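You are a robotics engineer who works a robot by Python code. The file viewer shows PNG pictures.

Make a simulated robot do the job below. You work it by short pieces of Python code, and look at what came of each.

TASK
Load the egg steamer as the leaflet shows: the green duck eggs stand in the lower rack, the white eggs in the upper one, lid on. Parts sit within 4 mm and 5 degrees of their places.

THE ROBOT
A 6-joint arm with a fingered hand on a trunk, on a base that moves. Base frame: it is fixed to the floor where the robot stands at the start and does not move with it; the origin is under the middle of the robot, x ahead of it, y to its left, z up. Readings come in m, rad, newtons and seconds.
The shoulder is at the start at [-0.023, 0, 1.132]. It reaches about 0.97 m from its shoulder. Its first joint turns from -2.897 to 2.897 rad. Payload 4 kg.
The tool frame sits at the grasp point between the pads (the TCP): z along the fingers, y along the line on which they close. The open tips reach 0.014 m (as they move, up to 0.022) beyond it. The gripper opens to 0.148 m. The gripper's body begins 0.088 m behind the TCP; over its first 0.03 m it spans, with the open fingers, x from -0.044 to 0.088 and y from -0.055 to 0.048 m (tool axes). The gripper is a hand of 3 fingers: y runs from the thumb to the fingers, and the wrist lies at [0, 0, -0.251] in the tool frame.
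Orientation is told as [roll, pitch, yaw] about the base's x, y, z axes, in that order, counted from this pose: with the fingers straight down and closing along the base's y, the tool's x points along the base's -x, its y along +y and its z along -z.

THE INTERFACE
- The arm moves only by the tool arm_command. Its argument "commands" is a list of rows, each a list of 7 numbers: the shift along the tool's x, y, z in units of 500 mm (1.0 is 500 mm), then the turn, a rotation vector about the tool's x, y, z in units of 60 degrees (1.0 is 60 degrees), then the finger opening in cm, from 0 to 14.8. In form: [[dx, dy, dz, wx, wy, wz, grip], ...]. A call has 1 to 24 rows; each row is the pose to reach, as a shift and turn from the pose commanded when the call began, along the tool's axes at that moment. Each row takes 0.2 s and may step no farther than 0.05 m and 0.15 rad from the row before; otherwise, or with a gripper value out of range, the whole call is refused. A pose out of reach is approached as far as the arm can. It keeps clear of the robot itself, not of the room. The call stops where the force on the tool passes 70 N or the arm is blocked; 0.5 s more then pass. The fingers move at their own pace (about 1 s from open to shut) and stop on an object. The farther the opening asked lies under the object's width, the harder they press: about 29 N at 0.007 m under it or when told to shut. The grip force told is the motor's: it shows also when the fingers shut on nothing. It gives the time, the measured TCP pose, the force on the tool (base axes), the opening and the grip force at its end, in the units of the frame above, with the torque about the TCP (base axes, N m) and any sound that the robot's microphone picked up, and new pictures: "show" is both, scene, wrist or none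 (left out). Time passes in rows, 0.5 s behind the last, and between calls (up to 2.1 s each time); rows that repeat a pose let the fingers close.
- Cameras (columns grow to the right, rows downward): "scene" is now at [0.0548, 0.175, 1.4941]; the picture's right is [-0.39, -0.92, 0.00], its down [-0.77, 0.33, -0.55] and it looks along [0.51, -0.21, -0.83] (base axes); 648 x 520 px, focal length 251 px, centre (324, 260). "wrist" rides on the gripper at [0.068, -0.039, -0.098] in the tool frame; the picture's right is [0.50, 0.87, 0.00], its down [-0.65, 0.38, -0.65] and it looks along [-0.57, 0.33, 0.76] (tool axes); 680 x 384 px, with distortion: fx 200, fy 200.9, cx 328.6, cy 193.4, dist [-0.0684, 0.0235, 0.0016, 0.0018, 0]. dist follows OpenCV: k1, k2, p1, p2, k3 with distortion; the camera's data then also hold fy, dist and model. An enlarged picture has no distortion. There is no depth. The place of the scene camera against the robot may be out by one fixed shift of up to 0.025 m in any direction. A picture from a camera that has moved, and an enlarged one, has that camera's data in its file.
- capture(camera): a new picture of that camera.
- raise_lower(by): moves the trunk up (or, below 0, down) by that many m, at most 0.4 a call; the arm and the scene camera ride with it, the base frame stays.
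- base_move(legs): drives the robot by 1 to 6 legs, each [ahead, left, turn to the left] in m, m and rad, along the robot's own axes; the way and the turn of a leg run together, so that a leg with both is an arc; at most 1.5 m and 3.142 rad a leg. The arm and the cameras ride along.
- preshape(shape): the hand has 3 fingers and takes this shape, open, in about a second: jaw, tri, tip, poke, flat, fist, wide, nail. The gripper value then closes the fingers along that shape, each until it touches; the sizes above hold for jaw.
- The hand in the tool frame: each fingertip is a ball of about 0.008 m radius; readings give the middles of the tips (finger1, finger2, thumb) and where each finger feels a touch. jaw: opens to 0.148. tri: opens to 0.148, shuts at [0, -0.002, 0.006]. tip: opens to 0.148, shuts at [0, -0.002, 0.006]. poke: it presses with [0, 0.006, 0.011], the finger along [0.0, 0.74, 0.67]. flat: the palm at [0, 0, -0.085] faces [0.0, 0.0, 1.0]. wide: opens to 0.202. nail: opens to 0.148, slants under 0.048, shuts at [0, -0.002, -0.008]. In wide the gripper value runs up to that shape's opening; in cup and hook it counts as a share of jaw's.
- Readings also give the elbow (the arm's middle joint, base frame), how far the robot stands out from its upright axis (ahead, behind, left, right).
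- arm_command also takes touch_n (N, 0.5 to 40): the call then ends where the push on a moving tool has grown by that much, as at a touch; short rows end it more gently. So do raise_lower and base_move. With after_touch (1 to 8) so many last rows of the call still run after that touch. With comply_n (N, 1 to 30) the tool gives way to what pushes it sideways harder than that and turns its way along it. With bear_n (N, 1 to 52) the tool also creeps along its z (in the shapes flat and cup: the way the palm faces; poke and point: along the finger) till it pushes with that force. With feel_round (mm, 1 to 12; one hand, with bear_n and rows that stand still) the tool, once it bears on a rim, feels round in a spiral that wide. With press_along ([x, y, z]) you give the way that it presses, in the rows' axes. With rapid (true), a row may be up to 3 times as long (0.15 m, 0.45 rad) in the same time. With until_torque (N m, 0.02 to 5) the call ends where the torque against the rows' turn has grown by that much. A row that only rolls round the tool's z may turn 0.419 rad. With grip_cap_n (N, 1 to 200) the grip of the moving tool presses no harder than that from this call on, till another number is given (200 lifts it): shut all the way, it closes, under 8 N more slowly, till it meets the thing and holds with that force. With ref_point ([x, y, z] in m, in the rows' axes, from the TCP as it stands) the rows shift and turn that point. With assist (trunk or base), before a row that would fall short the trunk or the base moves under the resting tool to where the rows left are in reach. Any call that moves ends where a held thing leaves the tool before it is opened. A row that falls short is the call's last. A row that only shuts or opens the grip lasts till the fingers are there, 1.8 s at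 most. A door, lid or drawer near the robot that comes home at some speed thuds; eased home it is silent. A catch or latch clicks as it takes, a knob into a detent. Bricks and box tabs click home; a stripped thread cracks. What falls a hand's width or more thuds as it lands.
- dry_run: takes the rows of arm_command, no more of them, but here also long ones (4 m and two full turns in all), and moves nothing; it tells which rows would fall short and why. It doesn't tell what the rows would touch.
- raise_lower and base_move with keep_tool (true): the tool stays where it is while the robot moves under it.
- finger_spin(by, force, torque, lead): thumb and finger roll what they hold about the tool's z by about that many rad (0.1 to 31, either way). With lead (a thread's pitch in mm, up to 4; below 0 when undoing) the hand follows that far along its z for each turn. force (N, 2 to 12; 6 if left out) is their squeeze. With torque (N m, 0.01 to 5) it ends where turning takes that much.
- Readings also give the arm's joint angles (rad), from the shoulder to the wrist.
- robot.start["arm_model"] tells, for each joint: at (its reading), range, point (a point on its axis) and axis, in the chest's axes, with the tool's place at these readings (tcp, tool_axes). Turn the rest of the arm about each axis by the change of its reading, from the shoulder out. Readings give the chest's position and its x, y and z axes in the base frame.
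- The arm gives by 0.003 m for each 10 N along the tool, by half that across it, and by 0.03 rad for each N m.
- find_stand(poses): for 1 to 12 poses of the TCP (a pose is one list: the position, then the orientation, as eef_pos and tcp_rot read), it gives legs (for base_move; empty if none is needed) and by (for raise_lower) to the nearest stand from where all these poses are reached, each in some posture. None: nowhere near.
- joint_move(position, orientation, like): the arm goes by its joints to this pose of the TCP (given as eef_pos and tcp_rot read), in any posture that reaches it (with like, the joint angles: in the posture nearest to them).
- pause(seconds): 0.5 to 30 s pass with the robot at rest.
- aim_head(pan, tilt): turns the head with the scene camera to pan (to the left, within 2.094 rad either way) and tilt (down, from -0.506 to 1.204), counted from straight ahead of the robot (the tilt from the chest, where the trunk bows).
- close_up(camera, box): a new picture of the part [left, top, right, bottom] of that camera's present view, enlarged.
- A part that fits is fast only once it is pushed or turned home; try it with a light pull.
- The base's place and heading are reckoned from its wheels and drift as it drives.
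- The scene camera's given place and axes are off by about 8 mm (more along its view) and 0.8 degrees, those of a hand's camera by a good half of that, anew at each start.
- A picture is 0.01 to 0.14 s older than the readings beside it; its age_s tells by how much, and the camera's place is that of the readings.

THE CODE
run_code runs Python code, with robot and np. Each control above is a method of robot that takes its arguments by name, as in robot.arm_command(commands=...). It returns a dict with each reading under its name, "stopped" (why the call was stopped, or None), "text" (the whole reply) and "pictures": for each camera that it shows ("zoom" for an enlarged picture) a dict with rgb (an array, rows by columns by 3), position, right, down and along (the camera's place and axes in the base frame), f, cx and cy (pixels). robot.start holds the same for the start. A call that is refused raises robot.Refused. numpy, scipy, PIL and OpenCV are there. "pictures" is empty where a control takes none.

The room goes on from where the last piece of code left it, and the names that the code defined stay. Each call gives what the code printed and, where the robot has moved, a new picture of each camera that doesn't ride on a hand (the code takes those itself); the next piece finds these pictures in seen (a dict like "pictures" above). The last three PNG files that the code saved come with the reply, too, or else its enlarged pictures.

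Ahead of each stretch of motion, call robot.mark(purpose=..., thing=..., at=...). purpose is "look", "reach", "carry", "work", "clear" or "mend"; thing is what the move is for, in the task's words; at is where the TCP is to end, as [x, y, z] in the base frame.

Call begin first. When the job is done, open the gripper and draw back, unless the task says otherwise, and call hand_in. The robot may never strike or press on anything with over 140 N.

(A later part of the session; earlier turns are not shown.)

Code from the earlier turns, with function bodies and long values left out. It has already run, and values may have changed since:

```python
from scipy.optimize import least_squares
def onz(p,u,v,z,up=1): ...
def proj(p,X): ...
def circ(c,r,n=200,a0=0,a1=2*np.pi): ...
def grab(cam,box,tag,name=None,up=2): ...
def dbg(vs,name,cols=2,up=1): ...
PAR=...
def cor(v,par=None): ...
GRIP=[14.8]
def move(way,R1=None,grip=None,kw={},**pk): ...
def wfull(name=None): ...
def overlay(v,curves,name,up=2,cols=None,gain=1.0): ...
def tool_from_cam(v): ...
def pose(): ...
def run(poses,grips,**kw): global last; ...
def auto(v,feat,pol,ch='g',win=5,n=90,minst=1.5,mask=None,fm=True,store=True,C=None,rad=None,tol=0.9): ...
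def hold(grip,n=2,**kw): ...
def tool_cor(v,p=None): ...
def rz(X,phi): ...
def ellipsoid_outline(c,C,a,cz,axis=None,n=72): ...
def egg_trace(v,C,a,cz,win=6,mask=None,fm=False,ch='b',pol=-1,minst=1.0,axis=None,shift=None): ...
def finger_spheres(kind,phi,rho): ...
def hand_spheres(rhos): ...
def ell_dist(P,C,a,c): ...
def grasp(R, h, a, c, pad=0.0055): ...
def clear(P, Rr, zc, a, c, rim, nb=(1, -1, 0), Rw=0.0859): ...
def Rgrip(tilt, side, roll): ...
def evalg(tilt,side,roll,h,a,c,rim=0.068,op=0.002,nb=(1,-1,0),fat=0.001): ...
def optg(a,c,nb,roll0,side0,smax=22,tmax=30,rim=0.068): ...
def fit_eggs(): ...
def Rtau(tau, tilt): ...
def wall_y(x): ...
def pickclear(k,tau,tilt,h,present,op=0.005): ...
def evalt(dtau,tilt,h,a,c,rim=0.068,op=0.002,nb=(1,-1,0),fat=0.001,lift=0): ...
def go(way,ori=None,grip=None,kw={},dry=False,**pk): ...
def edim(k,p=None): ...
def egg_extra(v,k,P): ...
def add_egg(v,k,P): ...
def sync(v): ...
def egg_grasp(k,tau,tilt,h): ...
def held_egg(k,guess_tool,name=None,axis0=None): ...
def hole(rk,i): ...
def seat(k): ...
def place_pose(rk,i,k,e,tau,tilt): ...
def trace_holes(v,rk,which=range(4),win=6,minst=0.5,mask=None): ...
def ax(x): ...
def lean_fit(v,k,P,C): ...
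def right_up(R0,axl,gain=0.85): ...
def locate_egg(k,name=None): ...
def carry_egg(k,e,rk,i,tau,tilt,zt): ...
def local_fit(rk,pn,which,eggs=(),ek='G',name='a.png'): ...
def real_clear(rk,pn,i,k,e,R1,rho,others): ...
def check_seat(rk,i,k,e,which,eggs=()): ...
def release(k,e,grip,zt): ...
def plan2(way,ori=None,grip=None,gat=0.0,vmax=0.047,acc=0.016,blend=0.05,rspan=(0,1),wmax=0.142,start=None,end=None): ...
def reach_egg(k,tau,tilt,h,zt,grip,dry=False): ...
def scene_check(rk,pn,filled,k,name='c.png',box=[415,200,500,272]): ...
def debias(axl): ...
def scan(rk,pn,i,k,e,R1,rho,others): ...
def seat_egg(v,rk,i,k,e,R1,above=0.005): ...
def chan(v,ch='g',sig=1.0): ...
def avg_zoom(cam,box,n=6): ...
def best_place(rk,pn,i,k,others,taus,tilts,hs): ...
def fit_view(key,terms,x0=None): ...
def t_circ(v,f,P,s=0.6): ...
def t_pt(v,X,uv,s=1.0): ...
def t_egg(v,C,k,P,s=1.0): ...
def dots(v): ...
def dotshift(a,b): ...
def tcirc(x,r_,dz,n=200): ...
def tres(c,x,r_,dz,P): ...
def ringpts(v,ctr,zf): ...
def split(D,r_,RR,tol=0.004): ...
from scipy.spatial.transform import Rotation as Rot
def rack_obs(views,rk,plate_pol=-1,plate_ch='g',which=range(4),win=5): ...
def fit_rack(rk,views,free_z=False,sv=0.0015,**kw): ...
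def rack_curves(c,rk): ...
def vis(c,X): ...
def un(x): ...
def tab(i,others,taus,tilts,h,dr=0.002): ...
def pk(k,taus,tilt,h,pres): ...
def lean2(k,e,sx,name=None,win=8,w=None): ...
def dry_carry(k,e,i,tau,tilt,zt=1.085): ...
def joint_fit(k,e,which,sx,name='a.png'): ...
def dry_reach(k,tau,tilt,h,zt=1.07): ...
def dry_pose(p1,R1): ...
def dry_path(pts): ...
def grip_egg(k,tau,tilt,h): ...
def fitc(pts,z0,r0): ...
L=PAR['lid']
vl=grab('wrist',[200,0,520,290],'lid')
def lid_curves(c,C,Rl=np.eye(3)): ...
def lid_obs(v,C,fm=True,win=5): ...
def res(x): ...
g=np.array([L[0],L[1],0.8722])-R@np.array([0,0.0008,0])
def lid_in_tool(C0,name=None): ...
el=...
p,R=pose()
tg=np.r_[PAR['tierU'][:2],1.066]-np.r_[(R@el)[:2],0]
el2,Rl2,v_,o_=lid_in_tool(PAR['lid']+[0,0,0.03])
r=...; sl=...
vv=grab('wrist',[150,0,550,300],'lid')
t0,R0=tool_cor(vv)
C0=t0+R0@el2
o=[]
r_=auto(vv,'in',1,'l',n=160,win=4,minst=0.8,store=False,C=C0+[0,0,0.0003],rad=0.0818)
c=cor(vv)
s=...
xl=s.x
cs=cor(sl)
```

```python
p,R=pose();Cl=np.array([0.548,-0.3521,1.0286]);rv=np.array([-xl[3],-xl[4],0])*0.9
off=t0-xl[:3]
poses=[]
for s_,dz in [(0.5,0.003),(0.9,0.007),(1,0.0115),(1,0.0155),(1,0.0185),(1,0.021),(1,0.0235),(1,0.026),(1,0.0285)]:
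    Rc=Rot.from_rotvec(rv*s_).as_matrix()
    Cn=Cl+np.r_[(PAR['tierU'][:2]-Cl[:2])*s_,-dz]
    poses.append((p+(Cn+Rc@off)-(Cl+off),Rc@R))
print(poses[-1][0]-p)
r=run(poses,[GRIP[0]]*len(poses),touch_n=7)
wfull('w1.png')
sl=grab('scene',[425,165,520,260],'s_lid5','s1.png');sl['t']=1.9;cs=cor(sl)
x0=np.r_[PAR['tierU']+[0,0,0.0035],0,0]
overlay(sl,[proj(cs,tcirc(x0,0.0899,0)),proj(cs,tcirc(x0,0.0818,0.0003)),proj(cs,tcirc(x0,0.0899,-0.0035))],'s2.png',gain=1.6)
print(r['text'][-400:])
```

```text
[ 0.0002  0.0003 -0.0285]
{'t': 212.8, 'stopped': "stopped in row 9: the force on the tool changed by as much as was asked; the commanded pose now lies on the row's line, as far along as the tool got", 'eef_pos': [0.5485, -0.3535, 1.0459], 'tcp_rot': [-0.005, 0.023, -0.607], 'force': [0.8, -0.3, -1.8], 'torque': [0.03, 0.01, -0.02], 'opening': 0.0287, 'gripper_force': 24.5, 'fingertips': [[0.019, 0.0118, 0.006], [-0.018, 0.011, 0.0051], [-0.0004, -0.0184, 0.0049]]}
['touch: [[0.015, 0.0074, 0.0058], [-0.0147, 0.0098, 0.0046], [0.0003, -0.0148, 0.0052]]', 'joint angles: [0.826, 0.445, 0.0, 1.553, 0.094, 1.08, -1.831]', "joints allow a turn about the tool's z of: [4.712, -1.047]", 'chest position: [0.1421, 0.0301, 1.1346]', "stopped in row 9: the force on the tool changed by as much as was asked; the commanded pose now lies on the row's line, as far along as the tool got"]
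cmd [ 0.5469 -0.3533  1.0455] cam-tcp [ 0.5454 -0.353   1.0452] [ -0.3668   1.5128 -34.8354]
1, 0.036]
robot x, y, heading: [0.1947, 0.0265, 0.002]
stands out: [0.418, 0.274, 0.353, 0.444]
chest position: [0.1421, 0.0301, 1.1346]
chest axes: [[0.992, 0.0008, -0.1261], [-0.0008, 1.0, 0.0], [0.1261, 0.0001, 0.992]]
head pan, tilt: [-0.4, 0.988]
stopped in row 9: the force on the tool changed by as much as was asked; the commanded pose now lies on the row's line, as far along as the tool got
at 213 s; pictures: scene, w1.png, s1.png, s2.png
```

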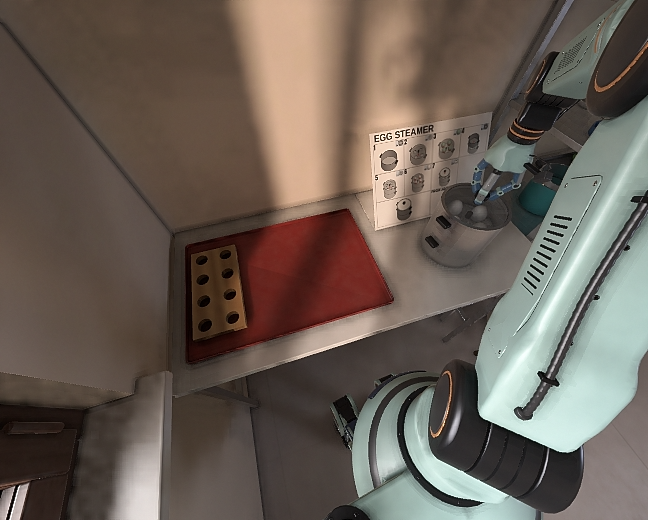

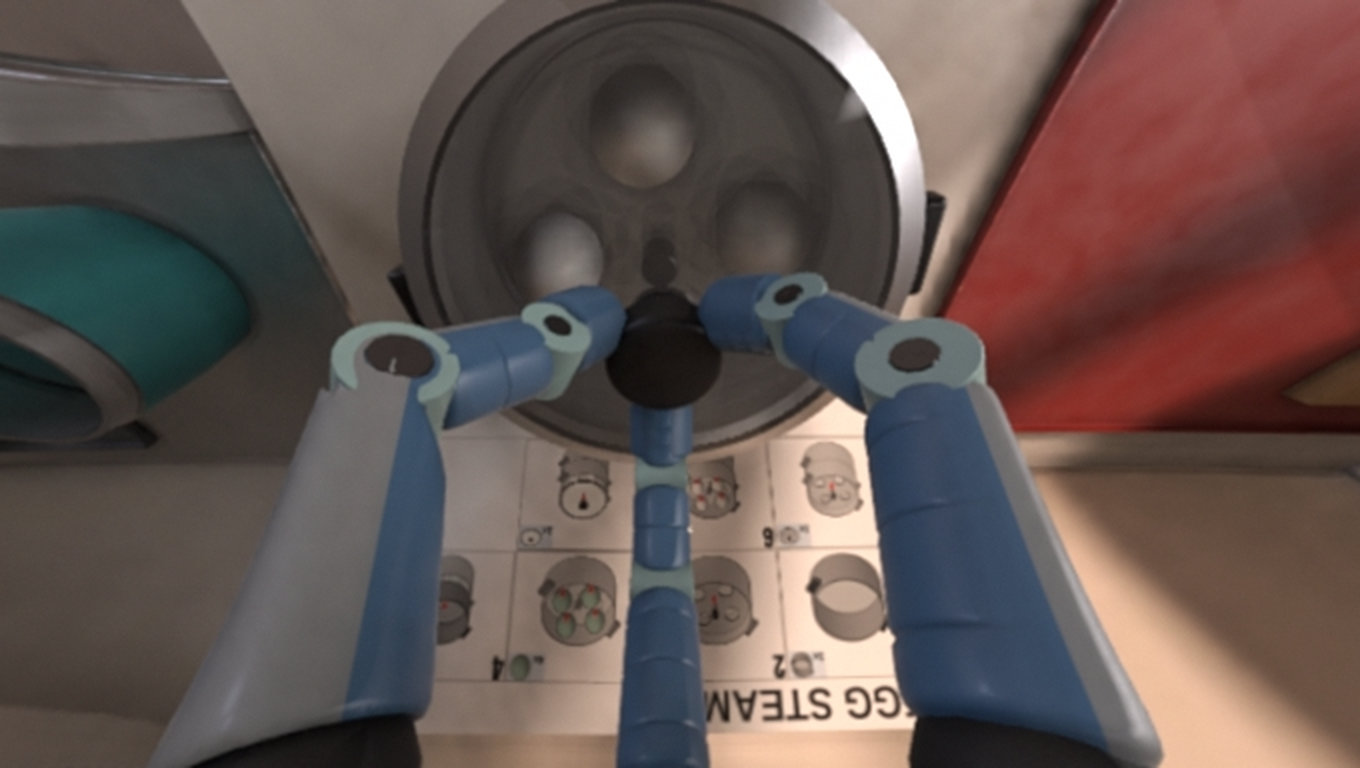

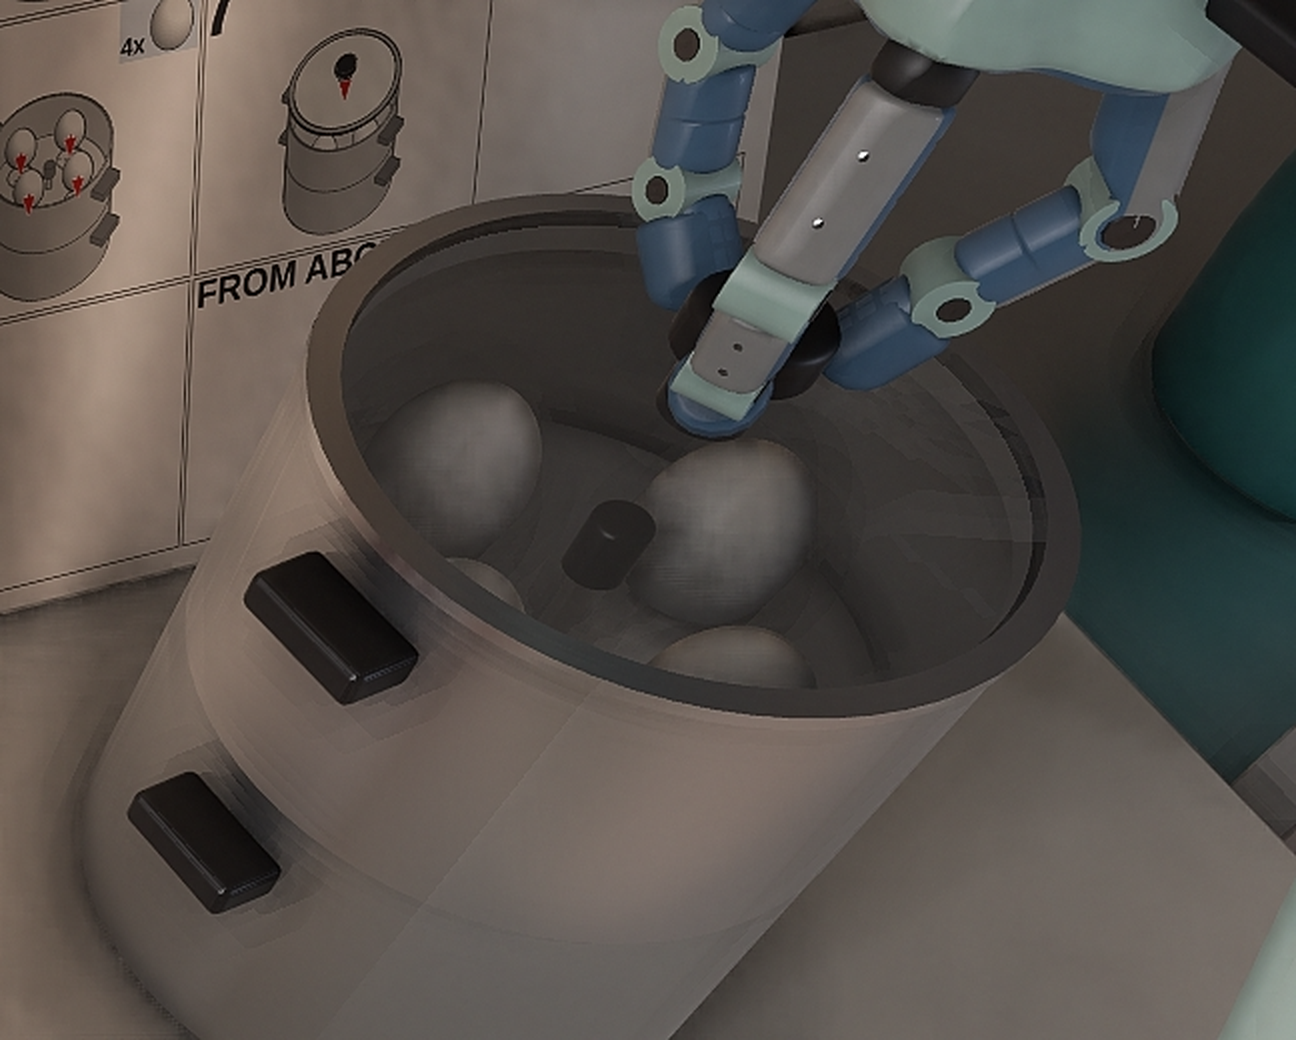

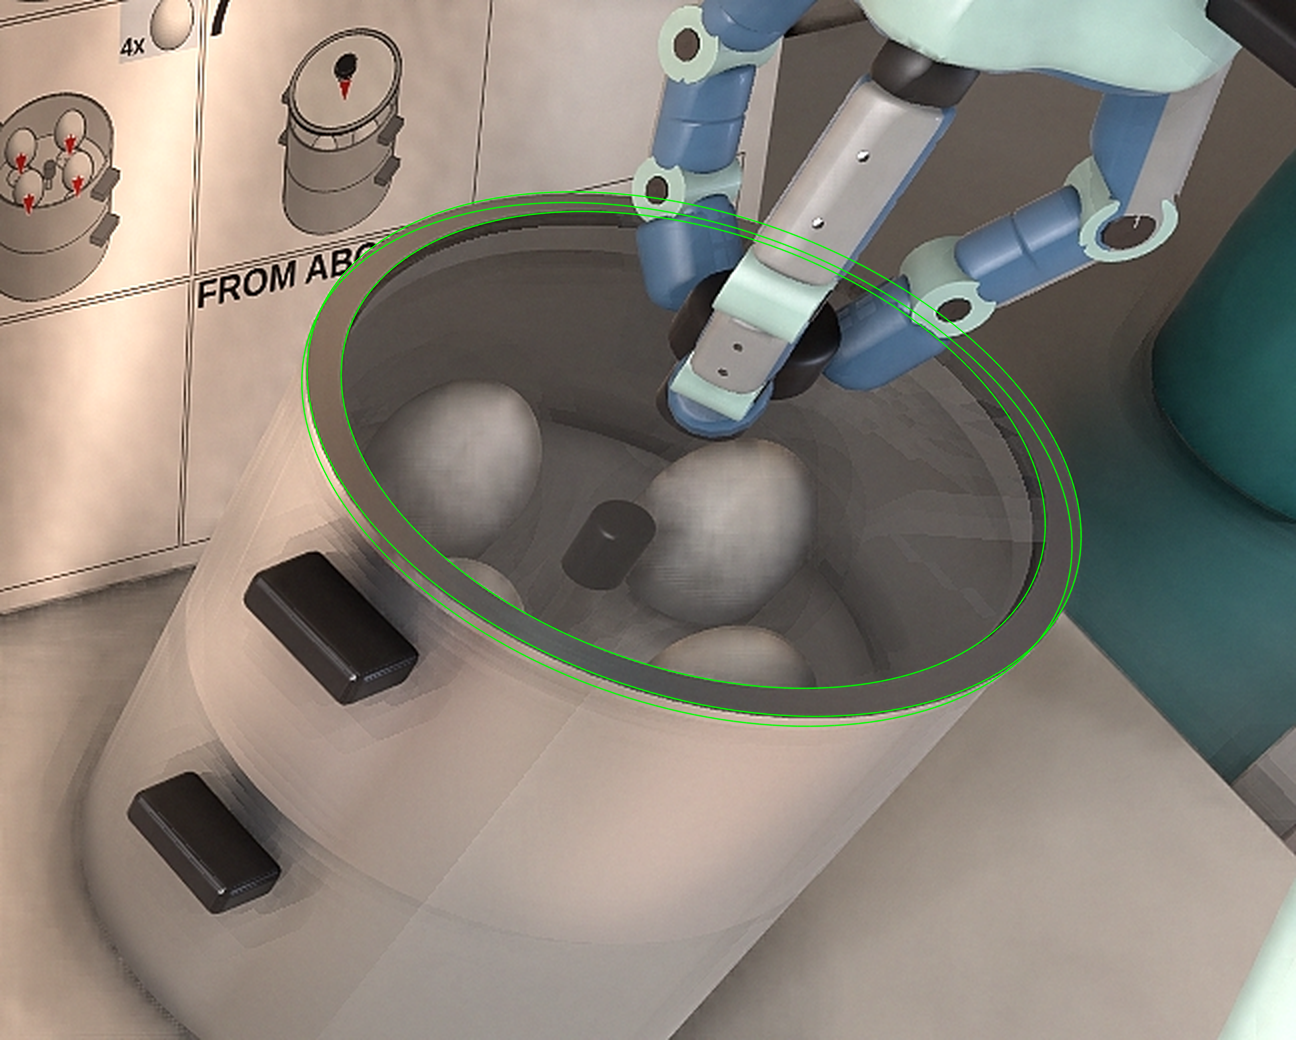

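```python
p,R=pose()
end=np.array([0.50,-0.36,1.17])
robot.mark(purpose='clear',thing='lid',at=[float(x) for x in end])
r=hold(6.0,1)
r=move([[p[0],p[1],1.125],end],Rtau(-125,0),8.0,blend=0.03,acc=0.01,vmax=0.035)
wfull('w1.png')
sl=grab('scene',[415,165,520,272],'s_final','s1.png');sl['t']=1.9;cs=cor(sl)
x0=np.r_[PAR['tierU']+[0,0,0.0035],0,0]
overlay(sl,[proj(cs,tcirc(x0,0.0899,0)),proj(cs,tcirc(x0,0.0162,0.0385)),proj(cs,circ(PAR['pot'],0.0884,200))[95:160]]+[ellipsoid_outline(cs,hole('rU',i)+[0,0,seat('W')],*edim('W')) for i in range(4)],'s2.png',gain=1.6)
```

```text
{'t': 214.0, 'stopped': None, 'eef_pos': [0.5468, -0.354, 1.0461], 'tcp_rot': [-0.005, 0.021, -0.608], 'force': [-0.9, -0.3, 0.6], 'torque': [-0.02, 0.0, -0.03], 'opening': 0.0605, 'gripper_force': 0.1, 'fingertips': [[0.0333, 0.0192, 0.0059], [-0.0332, 0.0189, 0.0057], [-0.0005, -0.0375, 0.0057]]}
['mean force: [-0.22, 0.15, -0.04]', 'joint angles: [0.826, 0.445, 0.0, 1.555, 0.096, 1.077, -1.831]', "joints allow a turn about the tool's z of: [4.712, -1.047]", 'chest position: [0.1421, 0.0301, 1.1346]']
cmd [ 0.5469 -0.3533  1.0455] cam-tcp [ 0.5466 -0.3527  1.0445] [ -0.3516   1.3559 -34.8006]
{'t': 216.0, 'stopped': None, 'eef_pos': [0.5, -0.3588, 1.1718], 'tcp_rot': [0.0, -0.001, -0.618], 'force': [0.3, -0.1, 1.0], 'torque': [-0.02, -0.01, -0.03], 'opening': 0.0786, 'gripper_force': 0.1, 'fingertips': [[0.04, 0.0241, 0.0058], [-0.0409, 0.024, 0.0058], [0.0005, -0.0466, 0.0059]]}
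['joint angles: [0.934, 0.274, 0.0, 1.466, 0.105, 1.326, -1.909]', "joints allow a turn about the tool's z of: [4.887, -1.047]", 'chest position: [0.142, 0.0303, 1.1346]']
cmd [ 0.5  -0.36  1.17] cam-tcp [ 0.4978 -0.3593  1.1695] [ -0.0224   0.1694 -35.4148]
at 216 s; pictures: scene, w1.png, s1.png, s2.png
```

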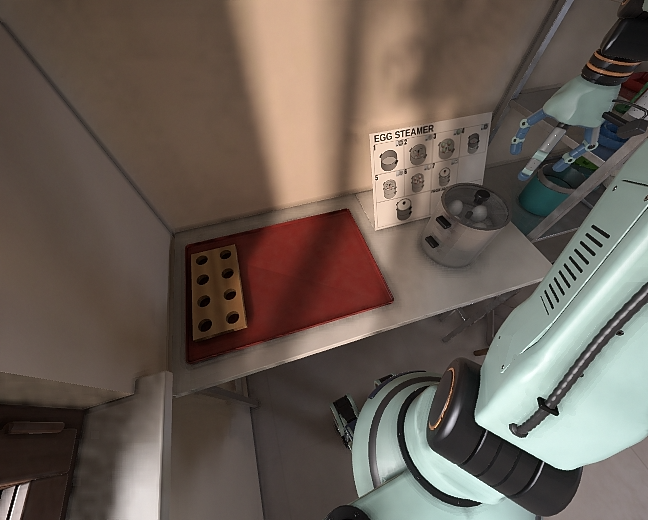

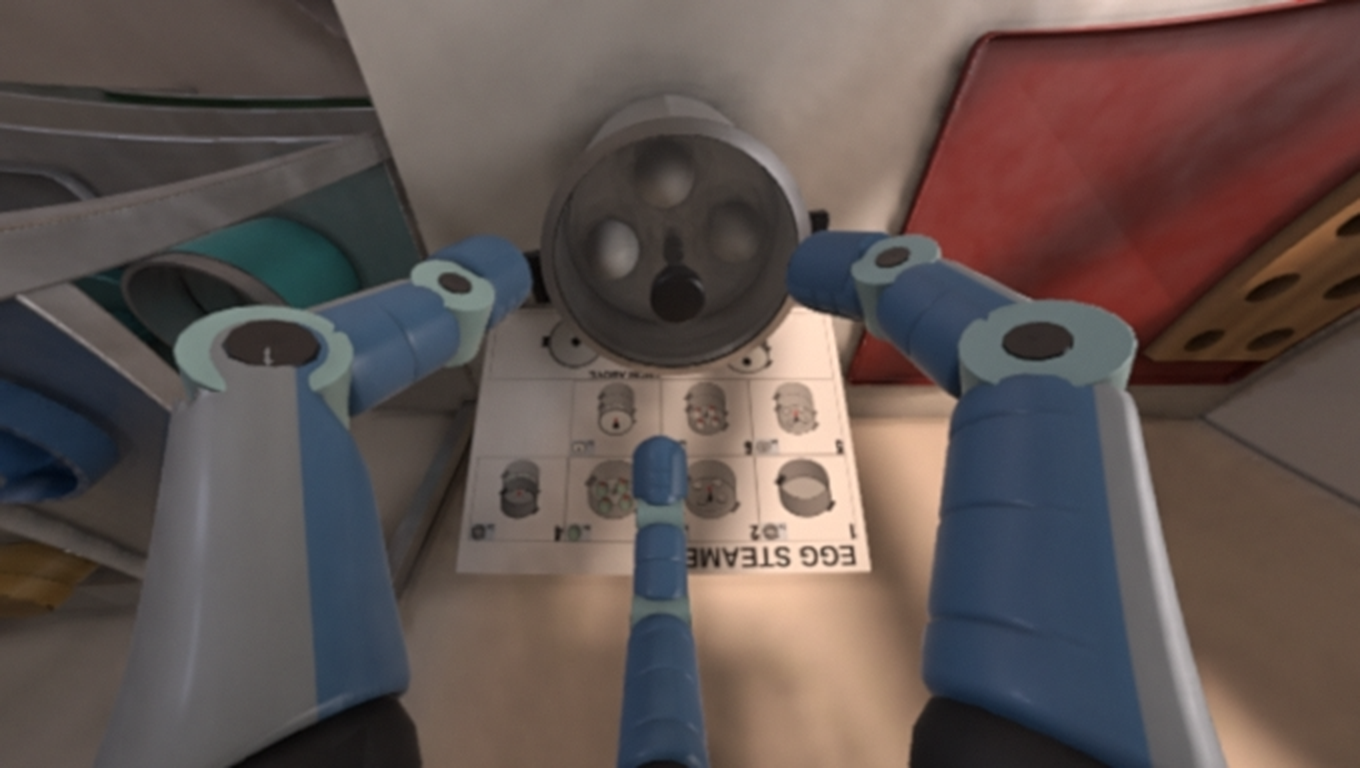

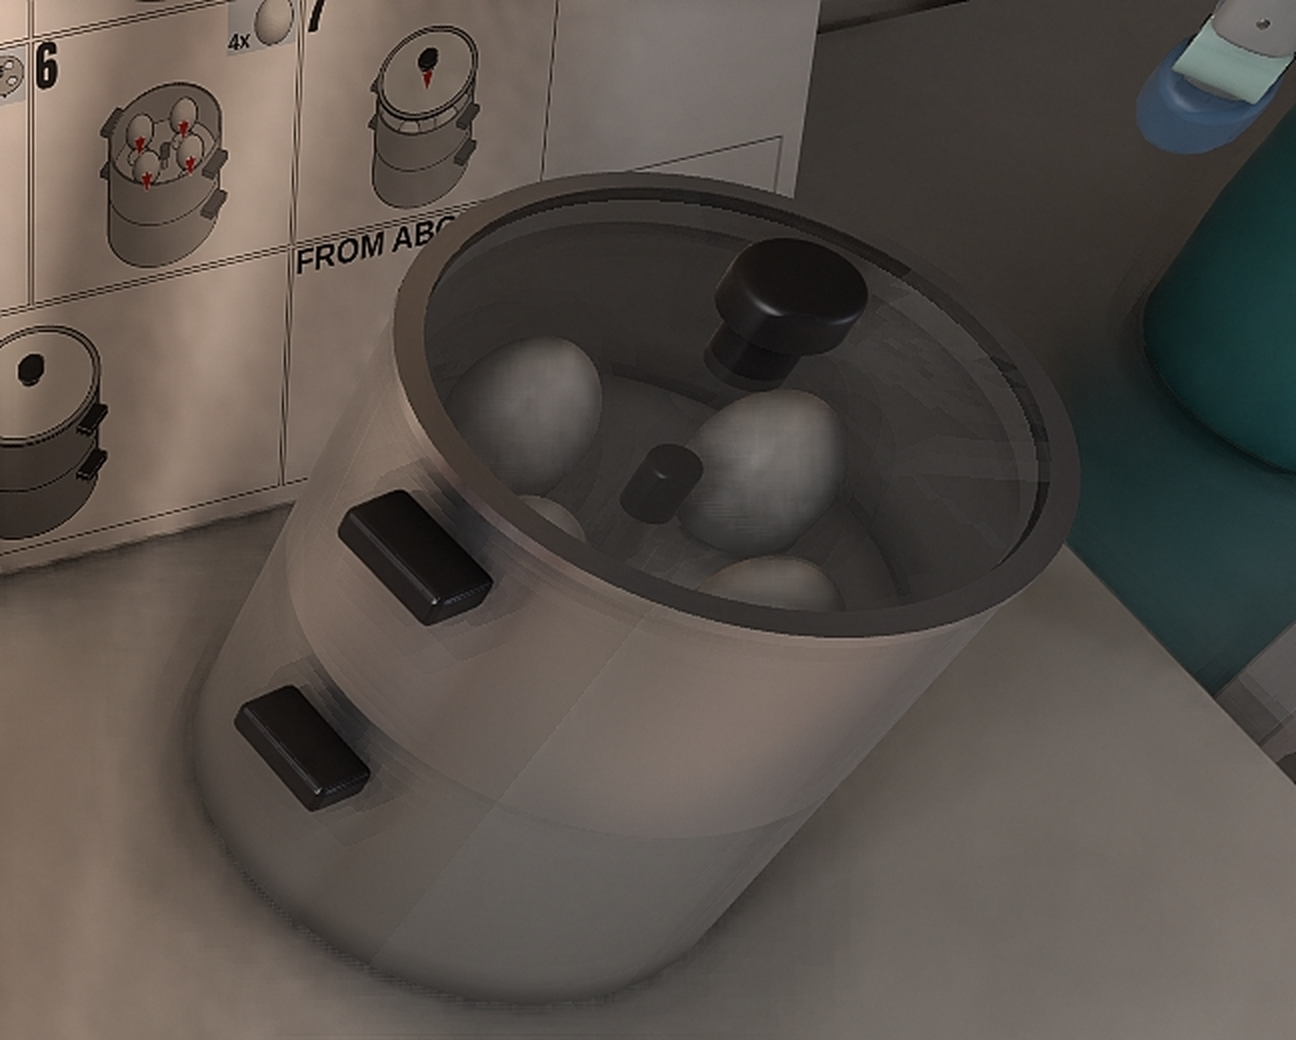

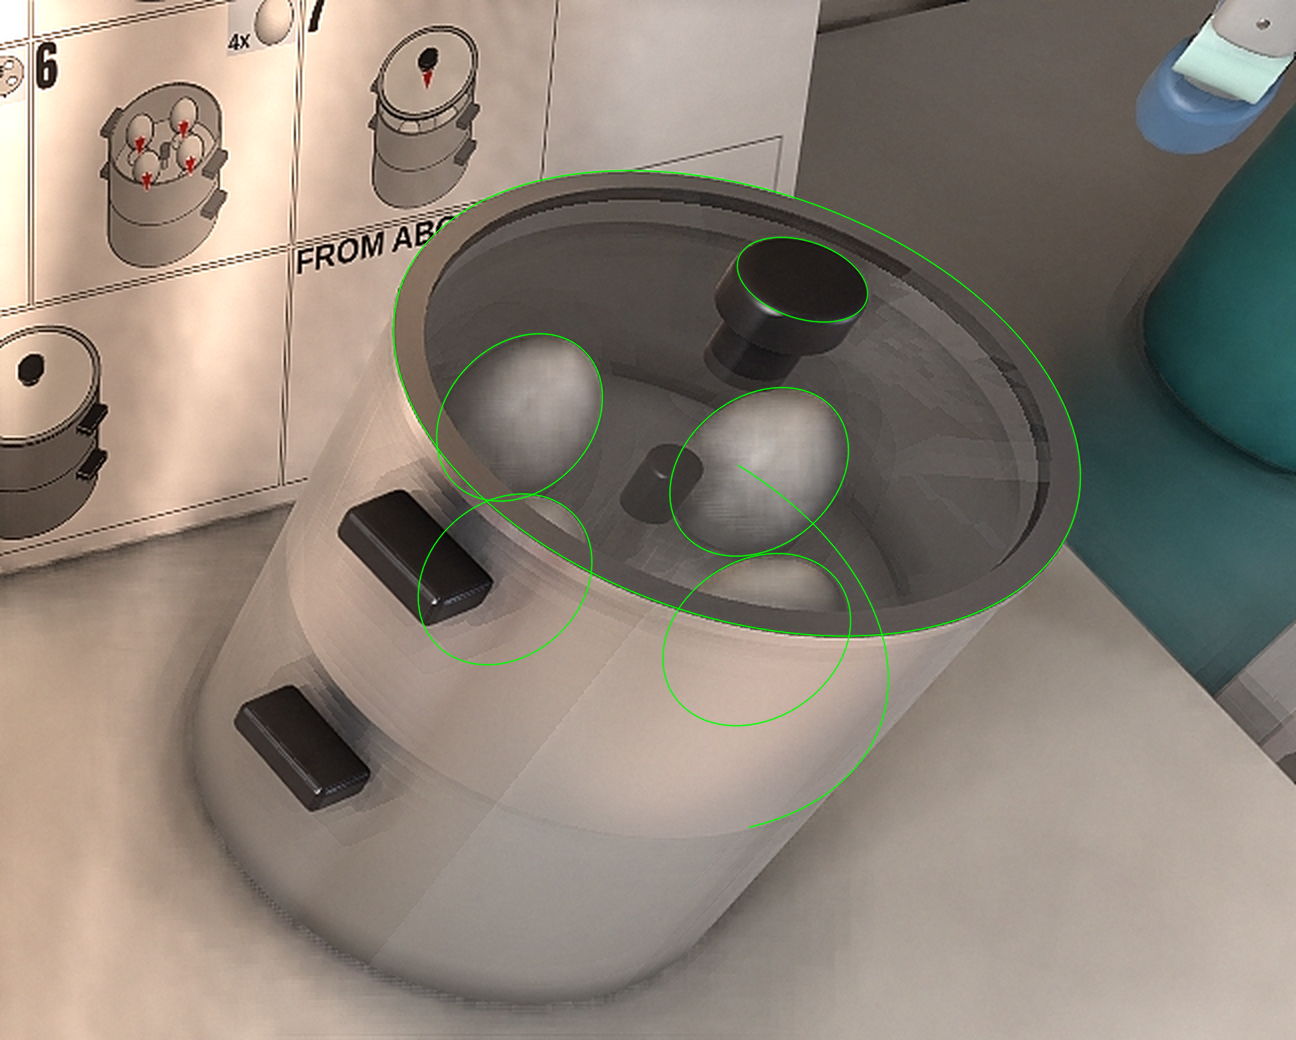

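```python
ph=np.array([[235,722],[290,686],[369,772],[315,810]])/2;th=np.array([[339,530],[400,490],[491,584],[428,624]])/2
for dz in (0.018,0.022,0.026):
    A=np.array([onz(cs,u,v,PAR['pot'][2]-dz) for u,v in ph]);B=np.array([onz(cs,u,v,PAR['tierU'][2]-dz) for u,v in th])
    a=A.mean(0)-PAR['pot'];b=B.mean(0)-PAR['tierU']
    print(dz,'pot handle az',np.degrees(np.arctan2(a[1],a[0])).round(1),np.hypot(*a[:2]).round(4),'tier handle az',np.degrees(np.arctan2(b[1],b[0])).round(1),np.hypot(*b[:2]).round(4))
sl['dbg']=[]
auto(sl,'lid out',0,'l',n=200,win=3,minst=0.6,store=False,fm=False,C=x0[:3],rad=0.0899)
print('rack angles',np.degrees(PAR['rL'][3]),np.degrees(PAR['rU'][3]))
```

```text
0.018 pot handle az 92.3 0.0993 tier handle az 92.7 0.0997
0.022 pot handle az 91.1 0.096 tier handle az 91.4 0.0959
0.026 pot handle az 90.0 0.0928 tier handle az 90.0 0.0922
lid out 182 shift mm [-0.4  0.5  0.1]
rack angles 0.9281916281119336 2.8196990479500927
at 216 s; pictures: none, as the robot has not moved
```

Request:
hand_in()

```text
Handed in.
```

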